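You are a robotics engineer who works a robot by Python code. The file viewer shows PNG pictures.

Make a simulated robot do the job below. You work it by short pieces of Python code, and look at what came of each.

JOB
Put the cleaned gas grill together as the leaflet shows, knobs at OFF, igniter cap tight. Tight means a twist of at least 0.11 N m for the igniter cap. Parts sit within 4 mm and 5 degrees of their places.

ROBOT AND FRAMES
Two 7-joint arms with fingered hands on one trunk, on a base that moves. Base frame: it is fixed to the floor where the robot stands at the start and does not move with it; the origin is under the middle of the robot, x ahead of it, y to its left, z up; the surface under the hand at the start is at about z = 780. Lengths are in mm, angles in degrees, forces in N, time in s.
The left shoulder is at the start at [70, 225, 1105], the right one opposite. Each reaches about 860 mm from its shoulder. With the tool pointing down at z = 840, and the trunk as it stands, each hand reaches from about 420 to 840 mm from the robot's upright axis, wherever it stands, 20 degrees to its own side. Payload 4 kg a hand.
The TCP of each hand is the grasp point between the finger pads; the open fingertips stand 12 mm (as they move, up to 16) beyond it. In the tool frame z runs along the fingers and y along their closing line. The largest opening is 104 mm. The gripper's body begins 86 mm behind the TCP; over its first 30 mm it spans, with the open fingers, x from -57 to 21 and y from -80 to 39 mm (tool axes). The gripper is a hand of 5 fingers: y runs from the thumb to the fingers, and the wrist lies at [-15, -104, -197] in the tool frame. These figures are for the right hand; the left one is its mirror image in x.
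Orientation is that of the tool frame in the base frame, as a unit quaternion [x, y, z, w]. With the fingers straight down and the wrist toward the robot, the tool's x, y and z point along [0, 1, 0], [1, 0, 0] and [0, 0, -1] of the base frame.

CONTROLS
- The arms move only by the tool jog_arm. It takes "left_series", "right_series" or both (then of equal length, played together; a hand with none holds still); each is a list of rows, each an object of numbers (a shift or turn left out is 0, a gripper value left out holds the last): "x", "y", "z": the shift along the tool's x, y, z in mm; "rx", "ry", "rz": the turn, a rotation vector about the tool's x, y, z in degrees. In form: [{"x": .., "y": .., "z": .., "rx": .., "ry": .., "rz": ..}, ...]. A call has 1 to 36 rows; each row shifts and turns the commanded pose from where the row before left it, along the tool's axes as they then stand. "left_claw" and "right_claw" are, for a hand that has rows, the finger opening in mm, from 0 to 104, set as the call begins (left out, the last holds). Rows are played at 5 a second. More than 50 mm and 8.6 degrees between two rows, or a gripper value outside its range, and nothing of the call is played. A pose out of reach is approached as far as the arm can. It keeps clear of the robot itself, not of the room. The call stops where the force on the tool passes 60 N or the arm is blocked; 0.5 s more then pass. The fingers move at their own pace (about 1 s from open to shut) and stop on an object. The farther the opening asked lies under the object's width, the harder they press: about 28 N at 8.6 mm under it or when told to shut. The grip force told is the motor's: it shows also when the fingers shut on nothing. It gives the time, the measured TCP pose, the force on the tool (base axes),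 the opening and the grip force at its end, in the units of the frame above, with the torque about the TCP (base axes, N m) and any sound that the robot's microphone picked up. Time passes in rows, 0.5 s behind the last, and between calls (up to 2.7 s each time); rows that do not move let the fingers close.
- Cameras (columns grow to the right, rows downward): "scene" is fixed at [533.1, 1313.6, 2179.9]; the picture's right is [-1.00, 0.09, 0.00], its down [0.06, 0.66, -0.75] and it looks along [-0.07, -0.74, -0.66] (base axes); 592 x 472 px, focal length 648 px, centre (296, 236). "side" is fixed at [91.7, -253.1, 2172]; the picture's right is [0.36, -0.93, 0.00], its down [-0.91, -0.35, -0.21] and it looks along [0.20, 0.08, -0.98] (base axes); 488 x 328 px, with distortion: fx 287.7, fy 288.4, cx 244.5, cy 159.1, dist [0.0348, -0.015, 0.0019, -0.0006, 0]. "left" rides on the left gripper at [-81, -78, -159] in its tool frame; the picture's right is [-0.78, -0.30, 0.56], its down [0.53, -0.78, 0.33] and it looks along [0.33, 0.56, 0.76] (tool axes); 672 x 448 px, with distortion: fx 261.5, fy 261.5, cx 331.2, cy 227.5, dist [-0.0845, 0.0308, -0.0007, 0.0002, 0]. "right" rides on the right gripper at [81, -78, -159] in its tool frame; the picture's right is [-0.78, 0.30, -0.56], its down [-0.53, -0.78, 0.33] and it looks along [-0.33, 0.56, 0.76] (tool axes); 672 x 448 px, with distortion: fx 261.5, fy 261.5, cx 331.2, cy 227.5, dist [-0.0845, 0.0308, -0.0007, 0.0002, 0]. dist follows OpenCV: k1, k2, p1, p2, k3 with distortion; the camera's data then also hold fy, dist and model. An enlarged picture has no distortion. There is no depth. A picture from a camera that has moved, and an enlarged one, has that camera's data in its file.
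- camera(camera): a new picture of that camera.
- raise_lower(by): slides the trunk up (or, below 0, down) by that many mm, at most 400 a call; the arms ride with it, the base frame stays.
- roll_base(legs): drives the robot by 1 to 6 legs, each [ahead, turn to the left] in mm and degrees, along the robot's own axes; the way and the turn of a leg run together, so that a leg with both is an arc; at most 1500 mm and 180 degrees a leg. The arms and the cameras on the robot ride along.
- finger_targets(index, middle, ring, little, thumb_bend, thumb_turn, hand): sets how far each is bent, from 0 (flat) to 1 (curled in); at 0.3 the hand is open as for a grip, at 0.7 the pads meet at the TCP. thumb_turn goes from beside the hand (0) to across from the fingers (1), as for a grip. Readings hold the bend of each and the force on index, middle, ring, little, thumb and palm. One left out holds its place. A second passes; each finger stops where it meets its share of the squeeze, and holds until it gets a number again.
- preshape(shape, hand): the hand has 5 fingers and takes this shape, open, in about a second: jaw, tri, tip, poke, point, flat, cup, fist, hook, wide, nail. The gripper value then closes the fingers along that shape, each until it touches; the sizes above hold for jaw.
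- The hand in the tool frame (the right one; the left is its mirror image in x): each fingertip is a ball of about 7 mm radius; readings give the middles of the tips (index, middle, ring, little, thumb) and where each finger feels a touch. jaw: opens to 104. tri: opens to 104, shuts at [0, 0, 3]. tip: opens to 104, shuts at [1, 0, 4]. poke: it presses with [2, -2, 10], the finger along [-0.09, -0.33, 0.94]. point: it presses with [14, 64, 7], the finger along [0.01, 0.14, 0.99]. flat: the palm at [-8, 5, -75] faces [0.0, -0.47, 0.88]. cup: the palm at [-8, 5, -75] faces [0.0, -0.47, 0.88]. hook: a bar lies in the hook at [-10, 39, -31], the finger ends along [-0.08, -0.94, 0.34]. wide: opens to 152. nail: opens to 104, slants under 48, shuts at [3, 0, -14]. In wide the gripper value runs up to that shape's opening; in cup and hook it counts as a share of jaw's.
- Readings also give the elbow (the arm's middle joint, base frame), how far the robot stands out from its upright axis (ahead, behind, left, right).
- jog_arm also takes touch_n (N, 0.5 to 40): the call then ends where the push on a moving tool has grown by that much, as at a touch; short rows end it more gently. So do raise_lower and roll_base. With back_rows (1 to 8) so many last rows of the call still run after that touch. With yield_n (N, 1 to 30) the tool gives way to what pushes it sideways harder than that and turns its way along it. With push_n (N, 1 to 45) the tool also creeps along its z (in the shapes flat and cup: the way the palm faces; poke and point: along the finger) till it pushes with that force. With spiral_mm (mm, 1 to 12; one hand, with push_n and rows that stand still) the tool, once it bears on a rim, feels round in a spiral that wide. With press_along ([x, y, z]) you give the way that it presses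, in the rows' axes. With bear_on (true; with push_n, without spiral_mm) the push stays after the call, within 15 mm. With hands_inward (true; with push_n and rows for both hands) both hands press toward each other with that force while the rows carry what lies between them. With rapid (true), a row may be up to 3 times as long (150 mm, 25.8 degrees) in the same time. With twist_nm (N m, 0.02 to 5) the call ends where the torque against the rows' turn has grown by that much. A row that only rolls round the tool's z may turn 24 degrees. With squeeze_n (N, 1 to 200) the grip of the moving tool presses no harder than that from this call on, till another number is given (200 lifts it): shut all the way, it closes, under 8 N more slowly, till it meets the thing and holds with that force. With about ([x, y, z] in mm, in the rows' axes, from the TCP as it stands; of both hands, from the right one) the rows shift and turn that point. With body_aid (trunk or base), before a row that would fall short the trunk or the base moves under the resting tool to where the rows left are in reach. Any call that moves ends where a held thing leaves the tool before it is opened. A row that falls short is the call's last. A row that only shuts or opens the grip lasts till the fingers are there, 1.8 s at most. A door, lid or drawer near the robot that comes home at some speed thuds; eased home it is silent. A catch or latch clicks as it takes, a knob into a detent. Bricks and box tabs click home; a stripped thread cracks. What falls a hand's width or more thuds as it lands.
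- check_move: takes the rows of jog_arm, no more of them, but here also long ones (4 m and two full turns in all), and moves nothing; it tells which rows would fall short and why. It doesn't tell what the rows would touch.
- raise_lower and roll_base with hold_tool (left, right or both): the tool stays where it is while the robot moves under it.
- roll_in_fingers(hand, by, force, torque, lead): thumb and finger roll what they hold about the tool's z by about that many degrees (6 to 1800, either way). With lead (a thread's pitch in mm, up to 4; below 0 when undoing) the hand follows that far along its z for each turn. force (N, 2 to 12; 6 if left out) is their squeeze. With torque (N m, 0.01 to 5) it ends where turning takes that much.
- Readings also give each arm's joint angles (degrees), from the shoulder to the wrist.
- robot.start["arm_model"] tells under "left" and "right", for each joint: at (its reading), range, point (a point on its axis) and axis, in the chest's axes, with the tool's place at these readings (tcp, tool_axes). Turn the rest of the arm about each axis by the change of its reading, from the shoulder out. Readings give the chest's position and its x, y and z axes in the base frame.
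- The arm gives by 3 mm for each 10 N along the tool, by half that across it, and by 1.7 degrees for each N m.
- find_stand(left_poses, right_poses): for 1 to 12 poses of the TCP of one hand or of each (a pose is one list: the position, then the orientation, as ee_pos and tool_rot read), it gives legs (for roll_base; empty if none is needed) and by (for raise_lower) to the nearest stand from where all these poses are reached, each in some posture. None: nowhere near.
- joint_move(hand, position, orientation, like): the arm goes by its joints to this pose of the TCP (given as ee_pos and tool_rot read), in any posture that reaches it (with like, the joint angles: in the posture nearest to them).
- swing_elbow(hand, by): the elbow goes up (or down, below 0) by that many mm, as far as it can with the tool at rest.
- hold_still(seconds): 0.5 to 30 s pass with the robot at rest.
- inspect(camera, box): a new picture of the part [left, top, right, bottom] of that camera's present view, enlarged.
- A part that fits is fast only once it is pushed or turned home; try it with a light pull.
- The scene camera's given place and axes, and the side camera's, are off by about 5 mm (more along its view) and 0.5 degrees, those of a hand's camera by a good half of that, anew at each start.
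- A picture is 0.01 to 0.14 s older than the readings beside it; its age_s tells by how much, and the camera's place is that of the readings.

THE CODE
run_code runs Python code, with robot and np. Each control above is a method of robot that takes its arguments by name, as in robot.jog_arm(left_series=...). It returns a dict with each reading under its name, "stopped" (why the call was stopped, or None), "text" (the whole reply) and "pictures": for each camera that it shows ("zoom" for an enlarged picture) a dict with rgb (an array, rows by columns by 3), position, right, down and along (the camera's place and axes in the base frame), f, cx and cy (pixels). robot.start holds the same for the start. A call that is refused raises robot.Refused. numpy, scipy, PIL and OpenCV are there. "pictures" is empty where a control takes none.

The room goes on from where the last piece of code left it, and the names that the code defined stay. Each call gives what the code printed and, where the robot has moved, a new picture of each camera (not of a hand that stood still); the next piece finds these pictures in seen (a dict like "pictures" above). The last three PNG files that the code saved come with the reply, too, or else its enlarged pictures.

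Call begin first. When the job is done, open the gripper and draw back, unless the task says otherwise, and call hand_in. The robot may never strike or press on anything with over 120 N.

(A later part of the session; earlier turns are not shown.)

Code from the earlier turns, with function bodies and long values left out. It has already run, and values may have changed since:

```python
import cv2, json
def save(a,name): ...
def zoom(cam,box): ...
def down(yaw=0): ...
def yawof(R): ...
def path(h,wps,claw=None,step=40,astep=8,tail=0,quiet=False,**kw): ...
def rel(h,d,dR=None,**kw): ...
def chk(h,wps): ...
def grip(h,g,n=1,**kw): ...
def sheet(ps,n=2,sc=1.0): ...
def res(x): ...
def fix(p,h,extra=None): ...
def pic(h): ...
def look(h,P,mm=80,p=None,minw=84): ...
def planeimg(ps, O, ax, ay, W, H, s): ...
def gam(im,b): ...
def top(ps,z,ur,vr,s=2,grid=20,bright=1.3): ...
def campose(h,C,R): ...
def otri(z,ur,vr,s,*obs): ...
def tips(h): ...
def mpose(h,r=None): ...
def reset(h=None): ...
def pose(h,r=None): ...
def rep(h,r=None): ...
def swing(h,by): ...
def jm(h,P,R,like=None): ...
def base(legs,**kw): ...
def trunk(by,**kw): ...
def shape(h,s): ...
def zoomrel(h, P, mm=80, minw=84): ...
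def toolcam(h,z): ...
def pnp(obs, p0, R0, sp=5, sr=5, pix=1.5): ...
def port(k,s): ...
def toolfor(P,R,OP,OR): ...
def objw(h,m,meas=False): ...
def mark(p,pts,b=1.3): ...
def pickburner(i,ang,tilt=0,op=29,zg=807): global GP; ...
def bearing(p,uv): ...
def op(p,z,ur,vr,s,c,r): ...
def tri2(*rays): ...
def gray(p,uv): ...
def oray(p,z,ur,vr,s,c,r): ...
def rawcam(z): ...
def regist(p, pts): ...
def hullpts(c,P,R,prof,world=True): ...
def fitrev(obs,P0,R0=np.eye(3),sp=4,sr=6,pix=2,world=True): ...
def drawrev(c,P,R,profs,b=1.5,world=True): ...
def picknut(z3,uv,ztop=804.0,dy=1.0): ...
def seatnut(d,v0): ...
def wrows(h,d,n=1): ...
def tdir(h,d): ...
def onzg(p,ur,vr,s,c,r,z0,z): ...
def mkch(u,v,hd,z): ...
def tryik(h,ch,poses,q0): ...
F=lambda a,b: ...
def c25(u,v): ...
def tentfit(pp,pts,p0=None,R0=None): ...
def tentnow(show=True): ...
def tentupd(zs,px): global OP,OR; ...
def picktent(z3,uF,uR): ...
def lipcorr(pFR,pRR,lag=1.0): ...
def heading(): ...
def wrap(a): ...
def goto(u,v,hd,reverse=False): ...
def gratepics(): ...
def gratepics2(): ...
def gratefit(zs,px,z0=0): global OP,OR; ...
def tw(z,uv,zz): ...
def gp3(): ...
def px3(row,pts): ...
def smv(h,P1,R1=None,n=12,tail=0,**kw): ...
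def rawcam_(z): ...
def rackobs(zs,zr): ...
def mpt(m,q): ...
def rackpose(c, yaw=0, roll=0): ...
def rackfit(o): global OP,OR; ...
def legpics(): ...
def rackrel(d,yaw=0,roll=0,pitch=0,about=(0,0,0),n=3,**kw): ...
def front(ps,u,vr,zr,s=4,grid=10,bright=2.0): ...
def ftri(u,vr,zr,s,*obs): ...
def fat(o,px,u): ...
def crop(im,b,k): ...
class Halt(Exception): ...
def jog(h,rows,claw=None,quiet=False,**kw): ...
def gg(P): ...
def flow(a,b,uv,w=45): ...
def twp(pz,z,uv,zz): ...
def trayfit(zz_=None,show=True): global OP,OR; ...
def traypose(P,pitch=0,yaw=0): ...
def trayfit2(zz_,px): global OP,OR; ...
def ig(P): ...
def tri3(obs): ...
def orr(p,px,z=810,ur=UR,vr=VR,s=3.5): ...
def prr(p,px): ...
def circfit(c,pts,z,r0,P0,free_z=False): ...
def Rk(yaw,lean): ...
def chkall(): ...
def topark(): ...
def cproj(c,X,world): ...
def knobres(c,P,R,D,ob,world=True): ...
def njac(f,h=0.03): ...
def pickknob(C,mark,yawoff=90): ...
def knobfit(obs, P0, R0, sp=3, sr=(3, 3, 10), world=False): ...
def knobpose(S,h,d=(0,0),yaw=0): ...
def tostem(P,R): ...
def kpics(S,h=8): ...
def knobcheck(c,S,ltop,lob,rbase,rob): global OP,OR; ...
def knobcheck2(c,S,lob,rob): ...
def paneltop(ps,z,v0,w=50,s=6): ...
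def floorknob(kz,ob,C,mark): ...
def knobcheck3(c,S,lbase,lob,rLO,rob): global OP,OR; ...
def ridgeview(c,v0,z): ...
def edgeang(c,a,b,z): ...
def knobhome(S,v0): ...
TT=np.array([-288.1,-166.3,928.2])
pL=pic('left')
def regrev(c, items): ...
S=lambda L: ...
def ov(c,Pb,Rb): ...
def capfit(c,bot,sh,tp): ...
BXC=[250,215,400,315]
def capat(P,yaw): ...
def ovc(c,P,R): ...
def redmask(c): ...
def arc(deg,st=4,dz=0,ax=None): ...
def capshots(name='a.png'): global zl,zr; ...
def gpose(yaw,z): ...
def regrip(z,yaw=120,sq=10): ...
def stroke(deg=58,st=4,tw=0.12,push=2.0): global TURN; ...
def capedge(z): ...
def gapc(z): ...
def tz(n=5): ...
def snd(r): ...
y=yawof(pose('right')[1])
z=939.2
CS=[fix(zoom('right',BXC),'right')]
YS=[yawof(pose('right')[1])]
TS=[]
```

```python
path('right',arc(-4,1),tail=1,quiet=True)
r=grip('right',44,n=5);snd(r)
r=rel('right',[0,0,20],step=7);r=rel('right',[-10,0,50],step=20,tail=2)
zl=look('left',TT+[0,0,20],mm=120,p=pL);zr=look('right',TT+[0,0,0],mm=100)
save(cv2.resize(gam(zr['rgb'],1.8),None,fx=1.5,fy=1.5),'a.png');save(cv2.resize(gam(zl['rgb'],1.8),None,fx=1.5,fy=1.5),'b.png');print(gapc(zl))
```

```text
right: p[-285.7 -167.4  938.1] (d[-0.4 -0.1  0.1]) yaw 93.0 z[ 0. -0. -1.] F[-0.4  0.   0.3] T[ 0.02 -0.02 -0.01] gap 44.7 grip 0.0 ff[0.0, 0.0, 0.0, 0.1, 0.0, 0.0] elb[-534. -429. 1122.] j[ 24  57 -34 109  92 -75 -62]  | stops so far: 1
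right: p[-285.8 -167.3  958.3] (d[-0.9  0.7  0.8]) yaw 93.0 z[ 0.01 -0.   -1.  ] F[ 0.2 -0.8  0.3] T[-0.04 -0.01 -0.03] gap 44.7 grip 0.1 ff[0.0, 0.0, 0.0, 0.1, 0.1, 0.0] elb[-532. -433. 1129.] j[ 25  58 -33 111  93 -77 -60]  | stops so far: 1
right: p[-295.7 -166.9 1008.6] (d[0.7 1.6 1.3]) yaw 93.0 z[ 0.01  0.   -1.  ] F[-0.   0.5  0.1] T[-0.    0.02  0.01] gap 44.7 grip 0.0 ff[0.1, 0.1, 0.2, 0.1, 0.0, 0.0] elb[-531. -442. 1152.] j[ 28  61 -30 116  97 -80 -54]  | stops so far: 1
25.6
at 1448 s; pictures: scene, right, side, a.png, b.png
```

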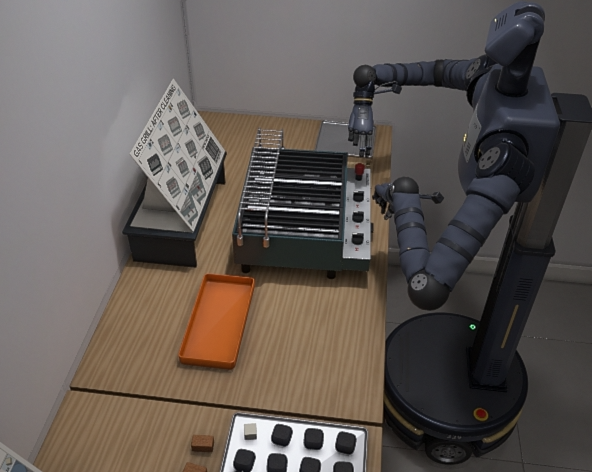

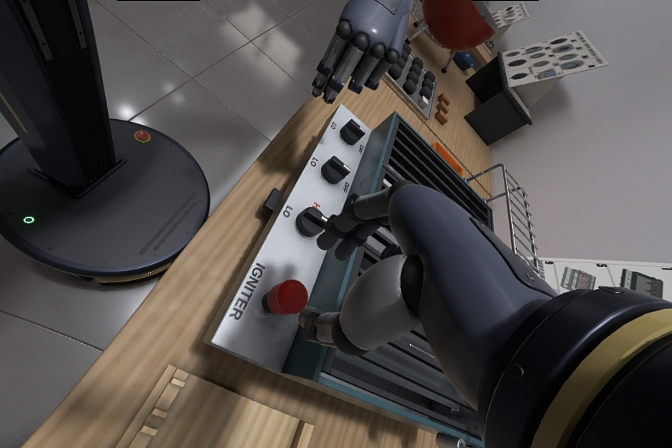

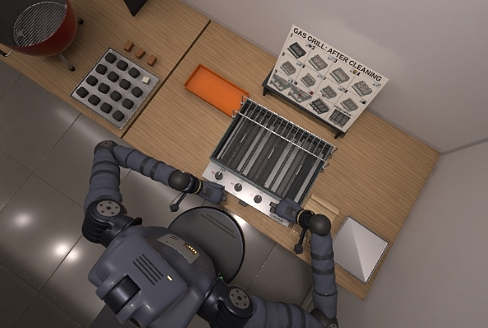

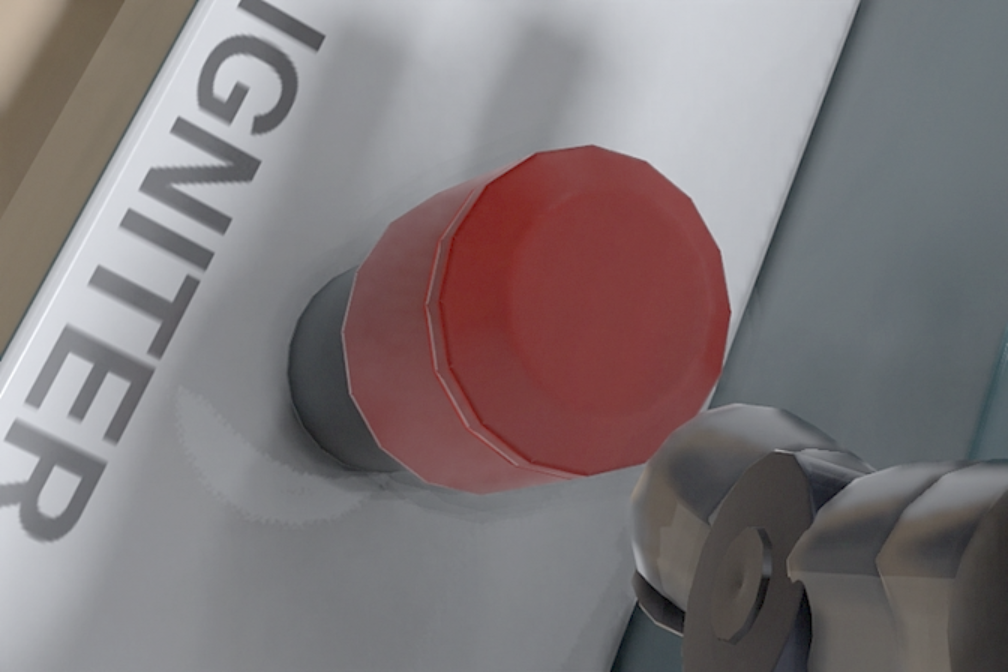

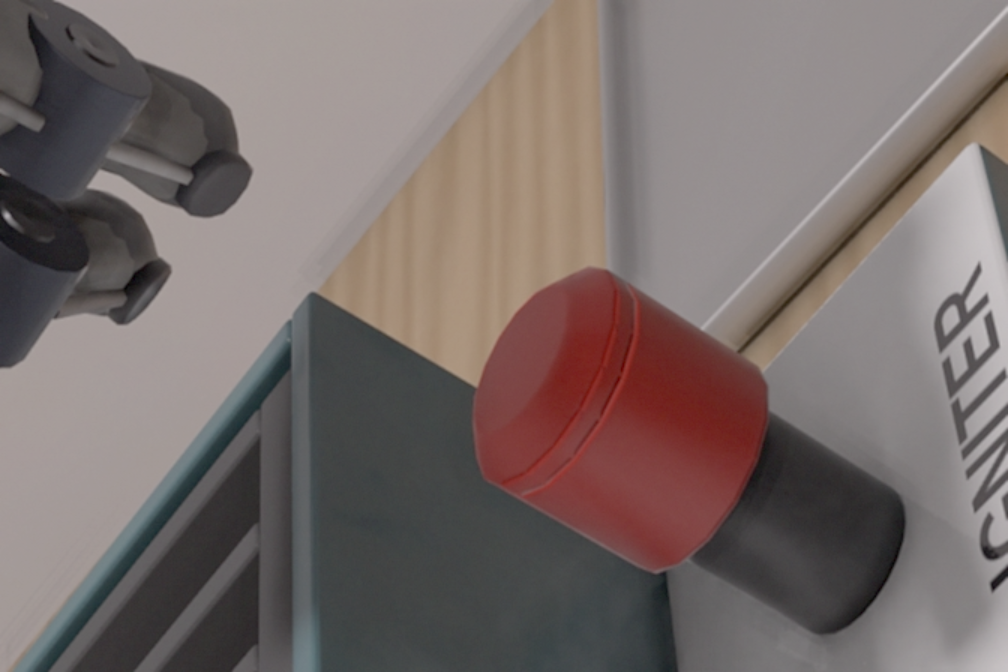

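```python
pl,Rl=pose('left')
wl=[(pl+[-10,20,60],Rl),((-400,330,1040),down(-70))]
wr=[(pose('right')[0]+[0,0,60],down(90)),((-280,-230,1120),down(60))]
a=chk('left',wl);b=chk('right',wr)
if 'every row is in reach' in a['text']: path('left',wl,claw=70,tail=1)
if 'every row is in reach' in b['text']: path('right',wr,claw=70,tail=2)
pR=pic('right');pLf=pic('left')
zs=zoom('side',[190,88,350,238]);zsn=zoom('scene',[215,120,400,285])
save(cv2.resize(gam(zs['rgb'],1.3),None,fx=2.2,fy=2.2,interpolation=cv2.INTER_CUBIC),'a.png')
save(cv2.resize(gam(zsn['rgb'],1.3),None,fx=2,fy=2,interpolation=cv2.INTER_CUBIC),'b.png')
```

```text
left hand would fall short: row 1, 2 (row 1: joint 4 at its end (1 is at the shoulder); short by 14.0 mm and 0.0 degrees; another posture of the arm reaches the last pose; with body_aid the robot looks for a place from which the rows are in reach)
left fingertips at the last pose, as now bent (base frame): [[159.0, 115.0, 1036.0], [177.0, 117.0, 1036.0], [190.0, 136.0, 1095.0], [201.0, 138.0, 1101.0], [165.0, 135.0, 1037.0]]
every row is in reach
right fingertips at the last pose, as now bent (base frame): [[178.0, -419.0, 1116.0], [192.0, -431.0, 1117.0], [179.0, -469.0, 1176.0], [187.0, -477.0, 1182.0], [145.0, -469.0, 1117.0]]
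right: p[-279.7 -229.5 1119.9] (d[ 0.8  1.1 -0.3]) yaw 59.9 z[-0. -0. -1.] F[ 0.2 -0.3 -0.2] T[0.02 0.   0.02] gap 67.0 grip 0.1 ff[0.0, 0.1, 0.1, 0.1, 0.0, 0.1] elb[-576. -482. 1236.] j[ 28  79 -16 121 103 -72 -25]  | stops so far: 1
at 1450 s; pictures: scene, right, side, a.png, b.png
```

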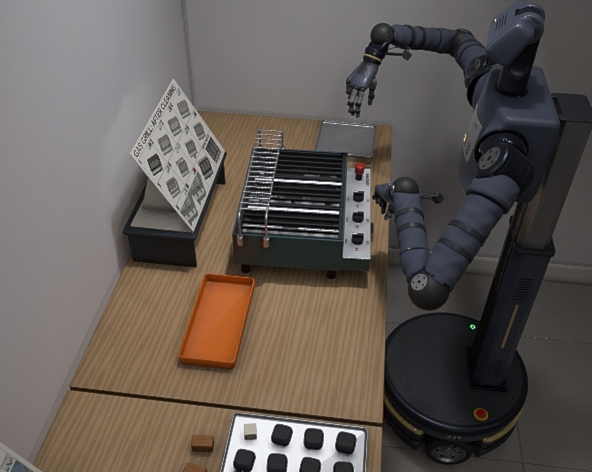

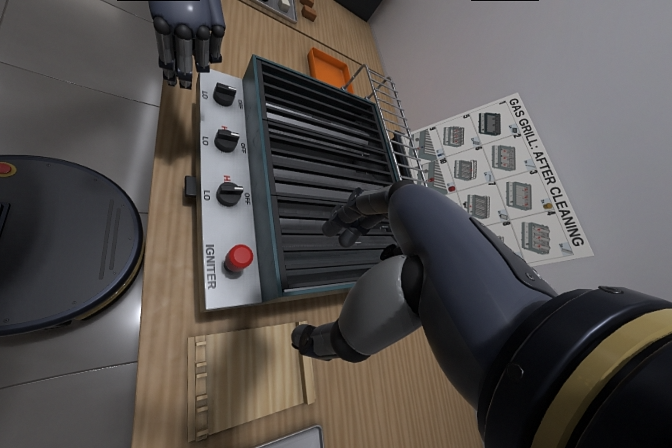

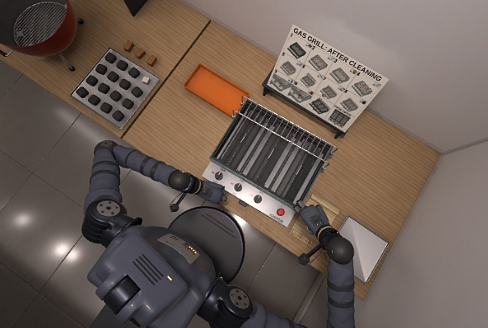

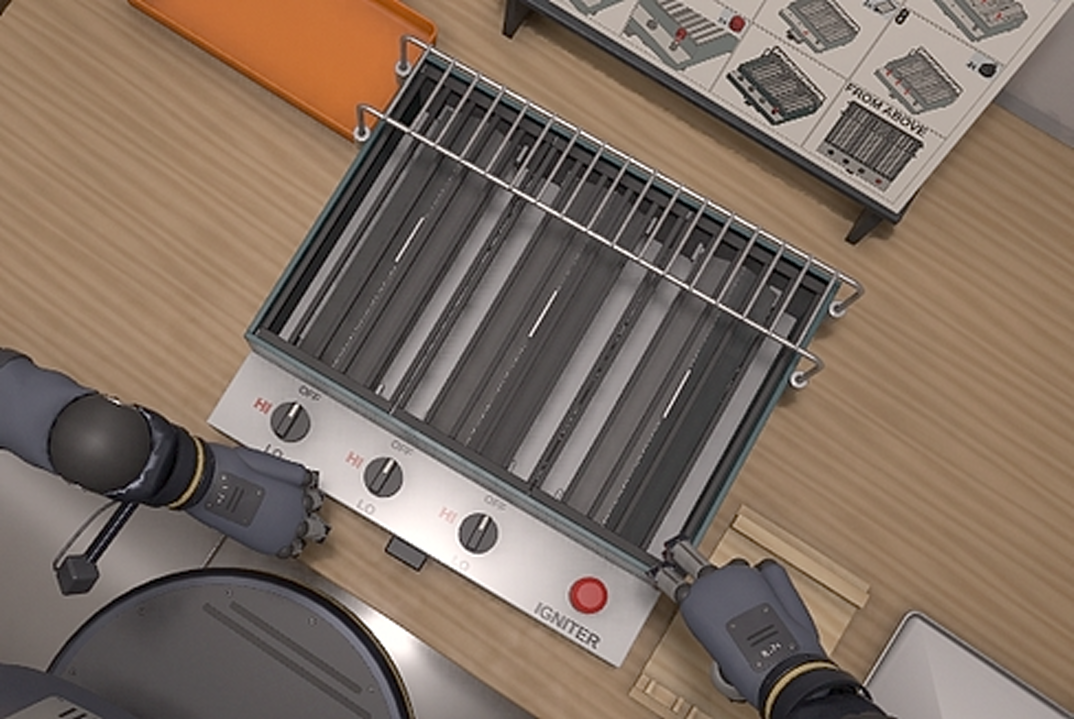

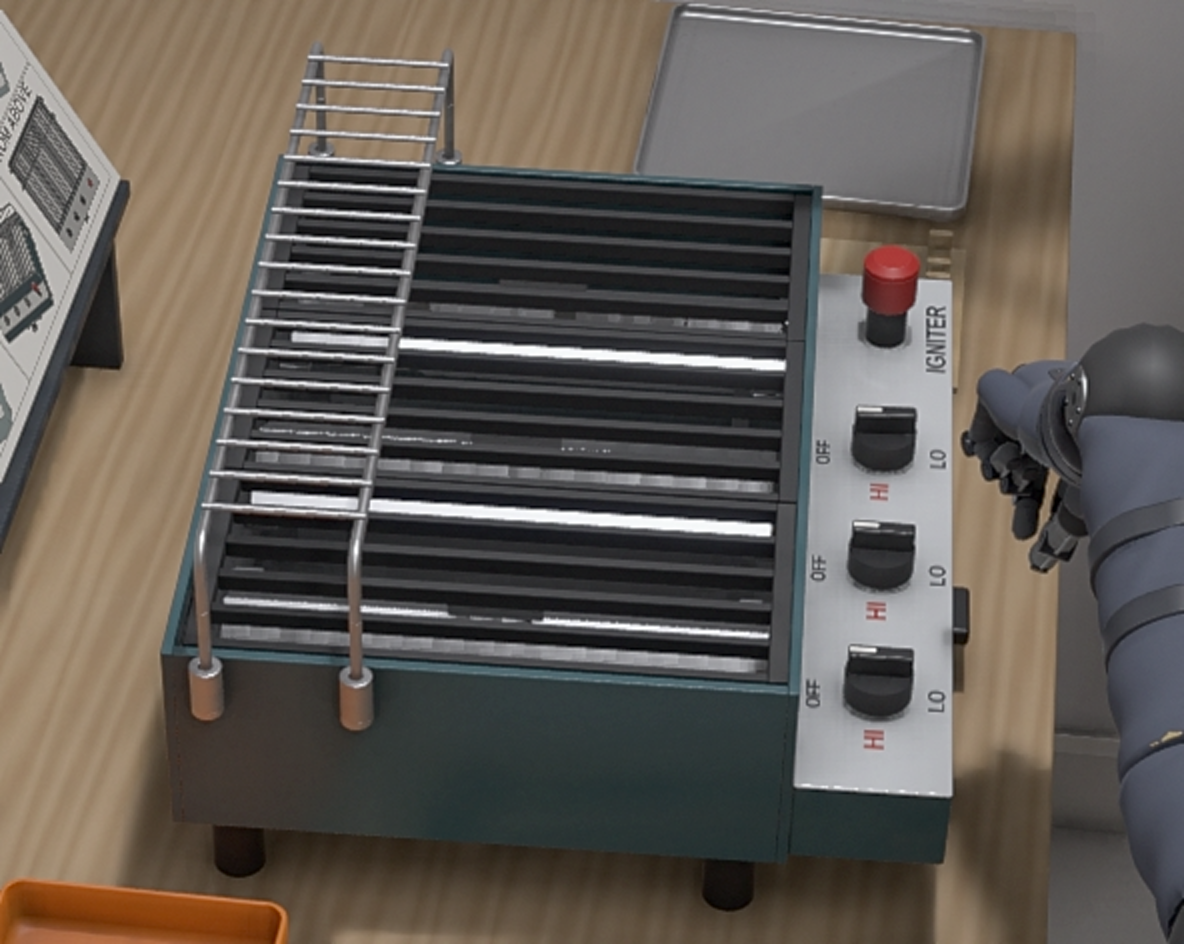

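```python
wl=[((-400,290,966),down(-75)),((-380,420,1000),down(-50))]
a=chk('left',wl)
if 'every row is in reach' in a['text']:
    path('left',wl,tail=1);grip('left',80,n=4)
wr=[((-330,-420,1100),down(35))]
b=chk('right',wr)
if 'every row is in reach' in b['text']: path('right',wr,claw=80,tail=2)
sc=robot.camera(camera='scene')['pictures']['scene'];sd=robot.camera(camera='side')['pictures']['side']
st=robot.start['pictures']
save(sheet([st['scene']['rgb'],sc['rgb']],2,1.2),'a.png');save(sheet([st['side']['rgb'],sd['rgb']],2,1.5),'b.png')
```

```text
every row is in reach
left fingertips at the last pose, as now bent (base frame): [[201.0, 197.0, 995.0], [217.0, 205.0, 995.0], [223.0, 227.0, 1054.0], [233.0, 233.0, 1061.0], [200.0, 218.0, 996.0]]
left: p[-379.1  419.5 1000.9] (d[ 0.5 -0.3  0.5]) yaw -50.0 z[-0. -0. -1.] F[-0.4 -0.2  0.5] T[ 0.01 -0.01 -0.02] gap 4.9 grip 0.0 ff[0.0, 0.0, 0.1, 0.0, 0.0, 0.0] elb[-674.  608. 1371.] j[ 37 110 -69 131 115 -26 -49]  | stops so far: 1
left: p[-378.9  419.3 1001. ] (d[ 0.2 -0.3  0.3]) yaw -50.0 z[-0. -0. -1.] F[-1.6 -0.5  0.3] T[ 0.02 -0.02  0.03] gap 79.2 grip 0.0 ff[0.0, 0.0, 0.0, 0.1, 0.0, 0.0] elb[-674.  607. 1369.] j[ 37 110 -69 131 115 -26 -49]  | stops so far: 1
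every row is in reach
right fingertips at the last pose, as now bent (base frame): [[111.0, -598.0, 1097.0], [118.0, -614.0, 1098.0], [80.0, -648.0, 1157.0], [83.0, -659.0, 1163.0], [37.0, -639.0, 1098.0]]
right: p[-331.3 -419.7 1100.3] (d[-1.7  0.4  0.5]) yaw 35.0 z[ 0.  0. -1.] F[ 0.5 -0.1 -0.7] T[-0.01  0.01  0.04] gap 77.8 grip 0.2 ff[0.0, 0.0, 0.0, 0.1, 0.1, 0.1] elb[-699. -461. 1403.] j[ 38 117 -57 111 138 -43 -57]  | stops so far: 1
at 1456 s; pictures: scene, right, left, side, a.png, b.png
```

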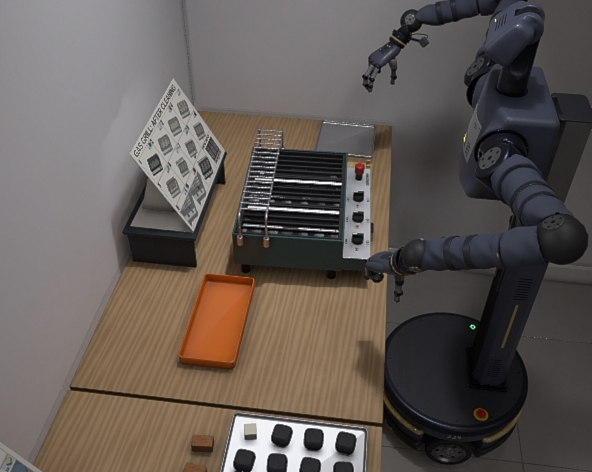

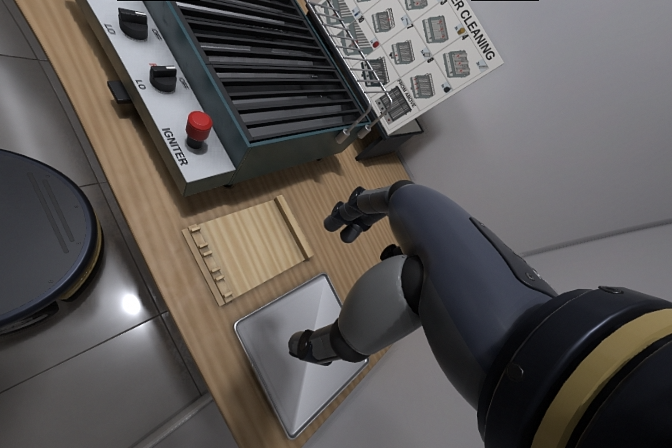

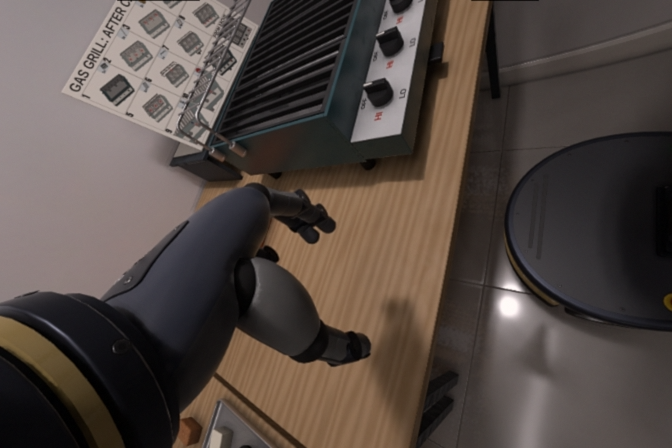

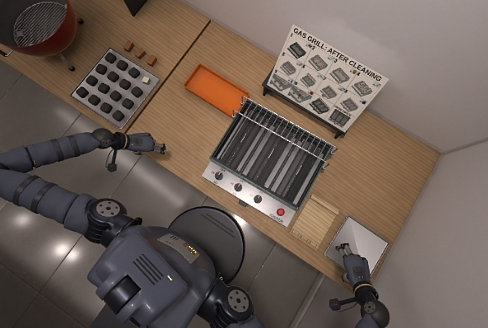

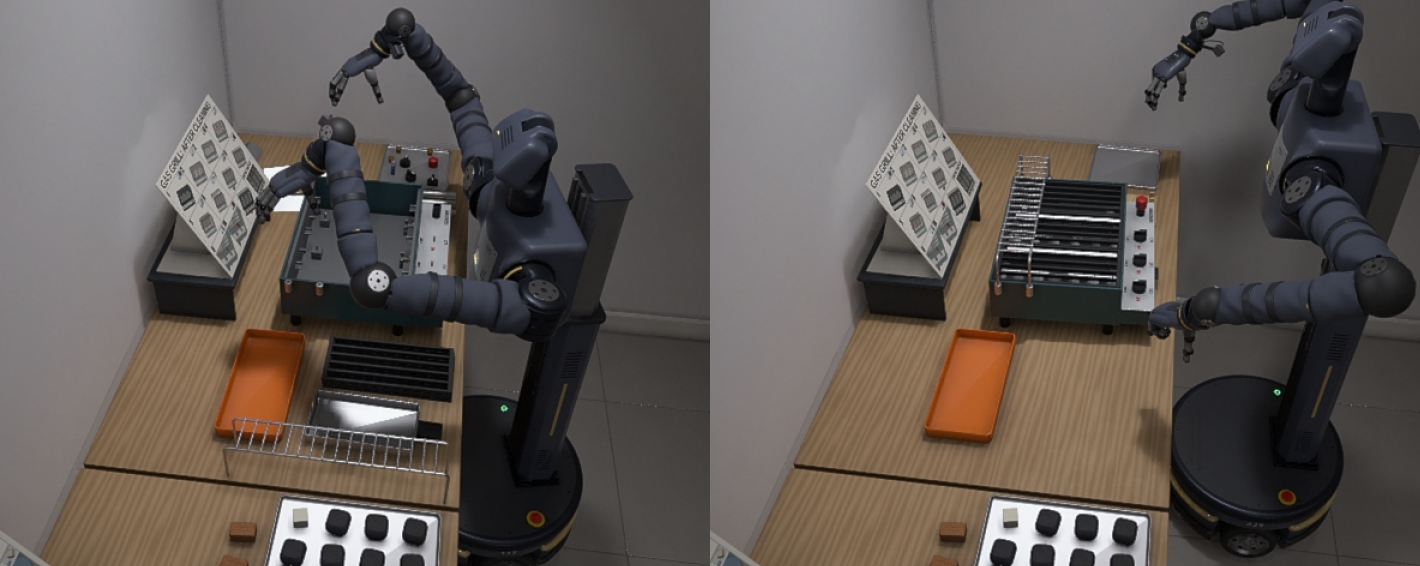

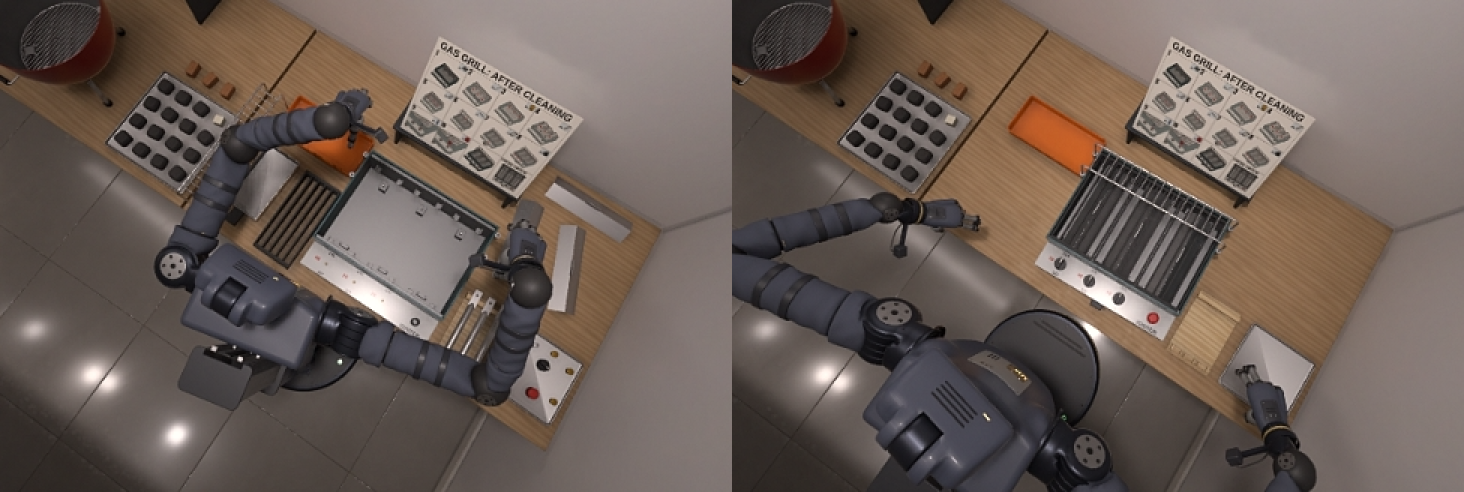

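Request:
hand_in()

```text
Handed in.
```

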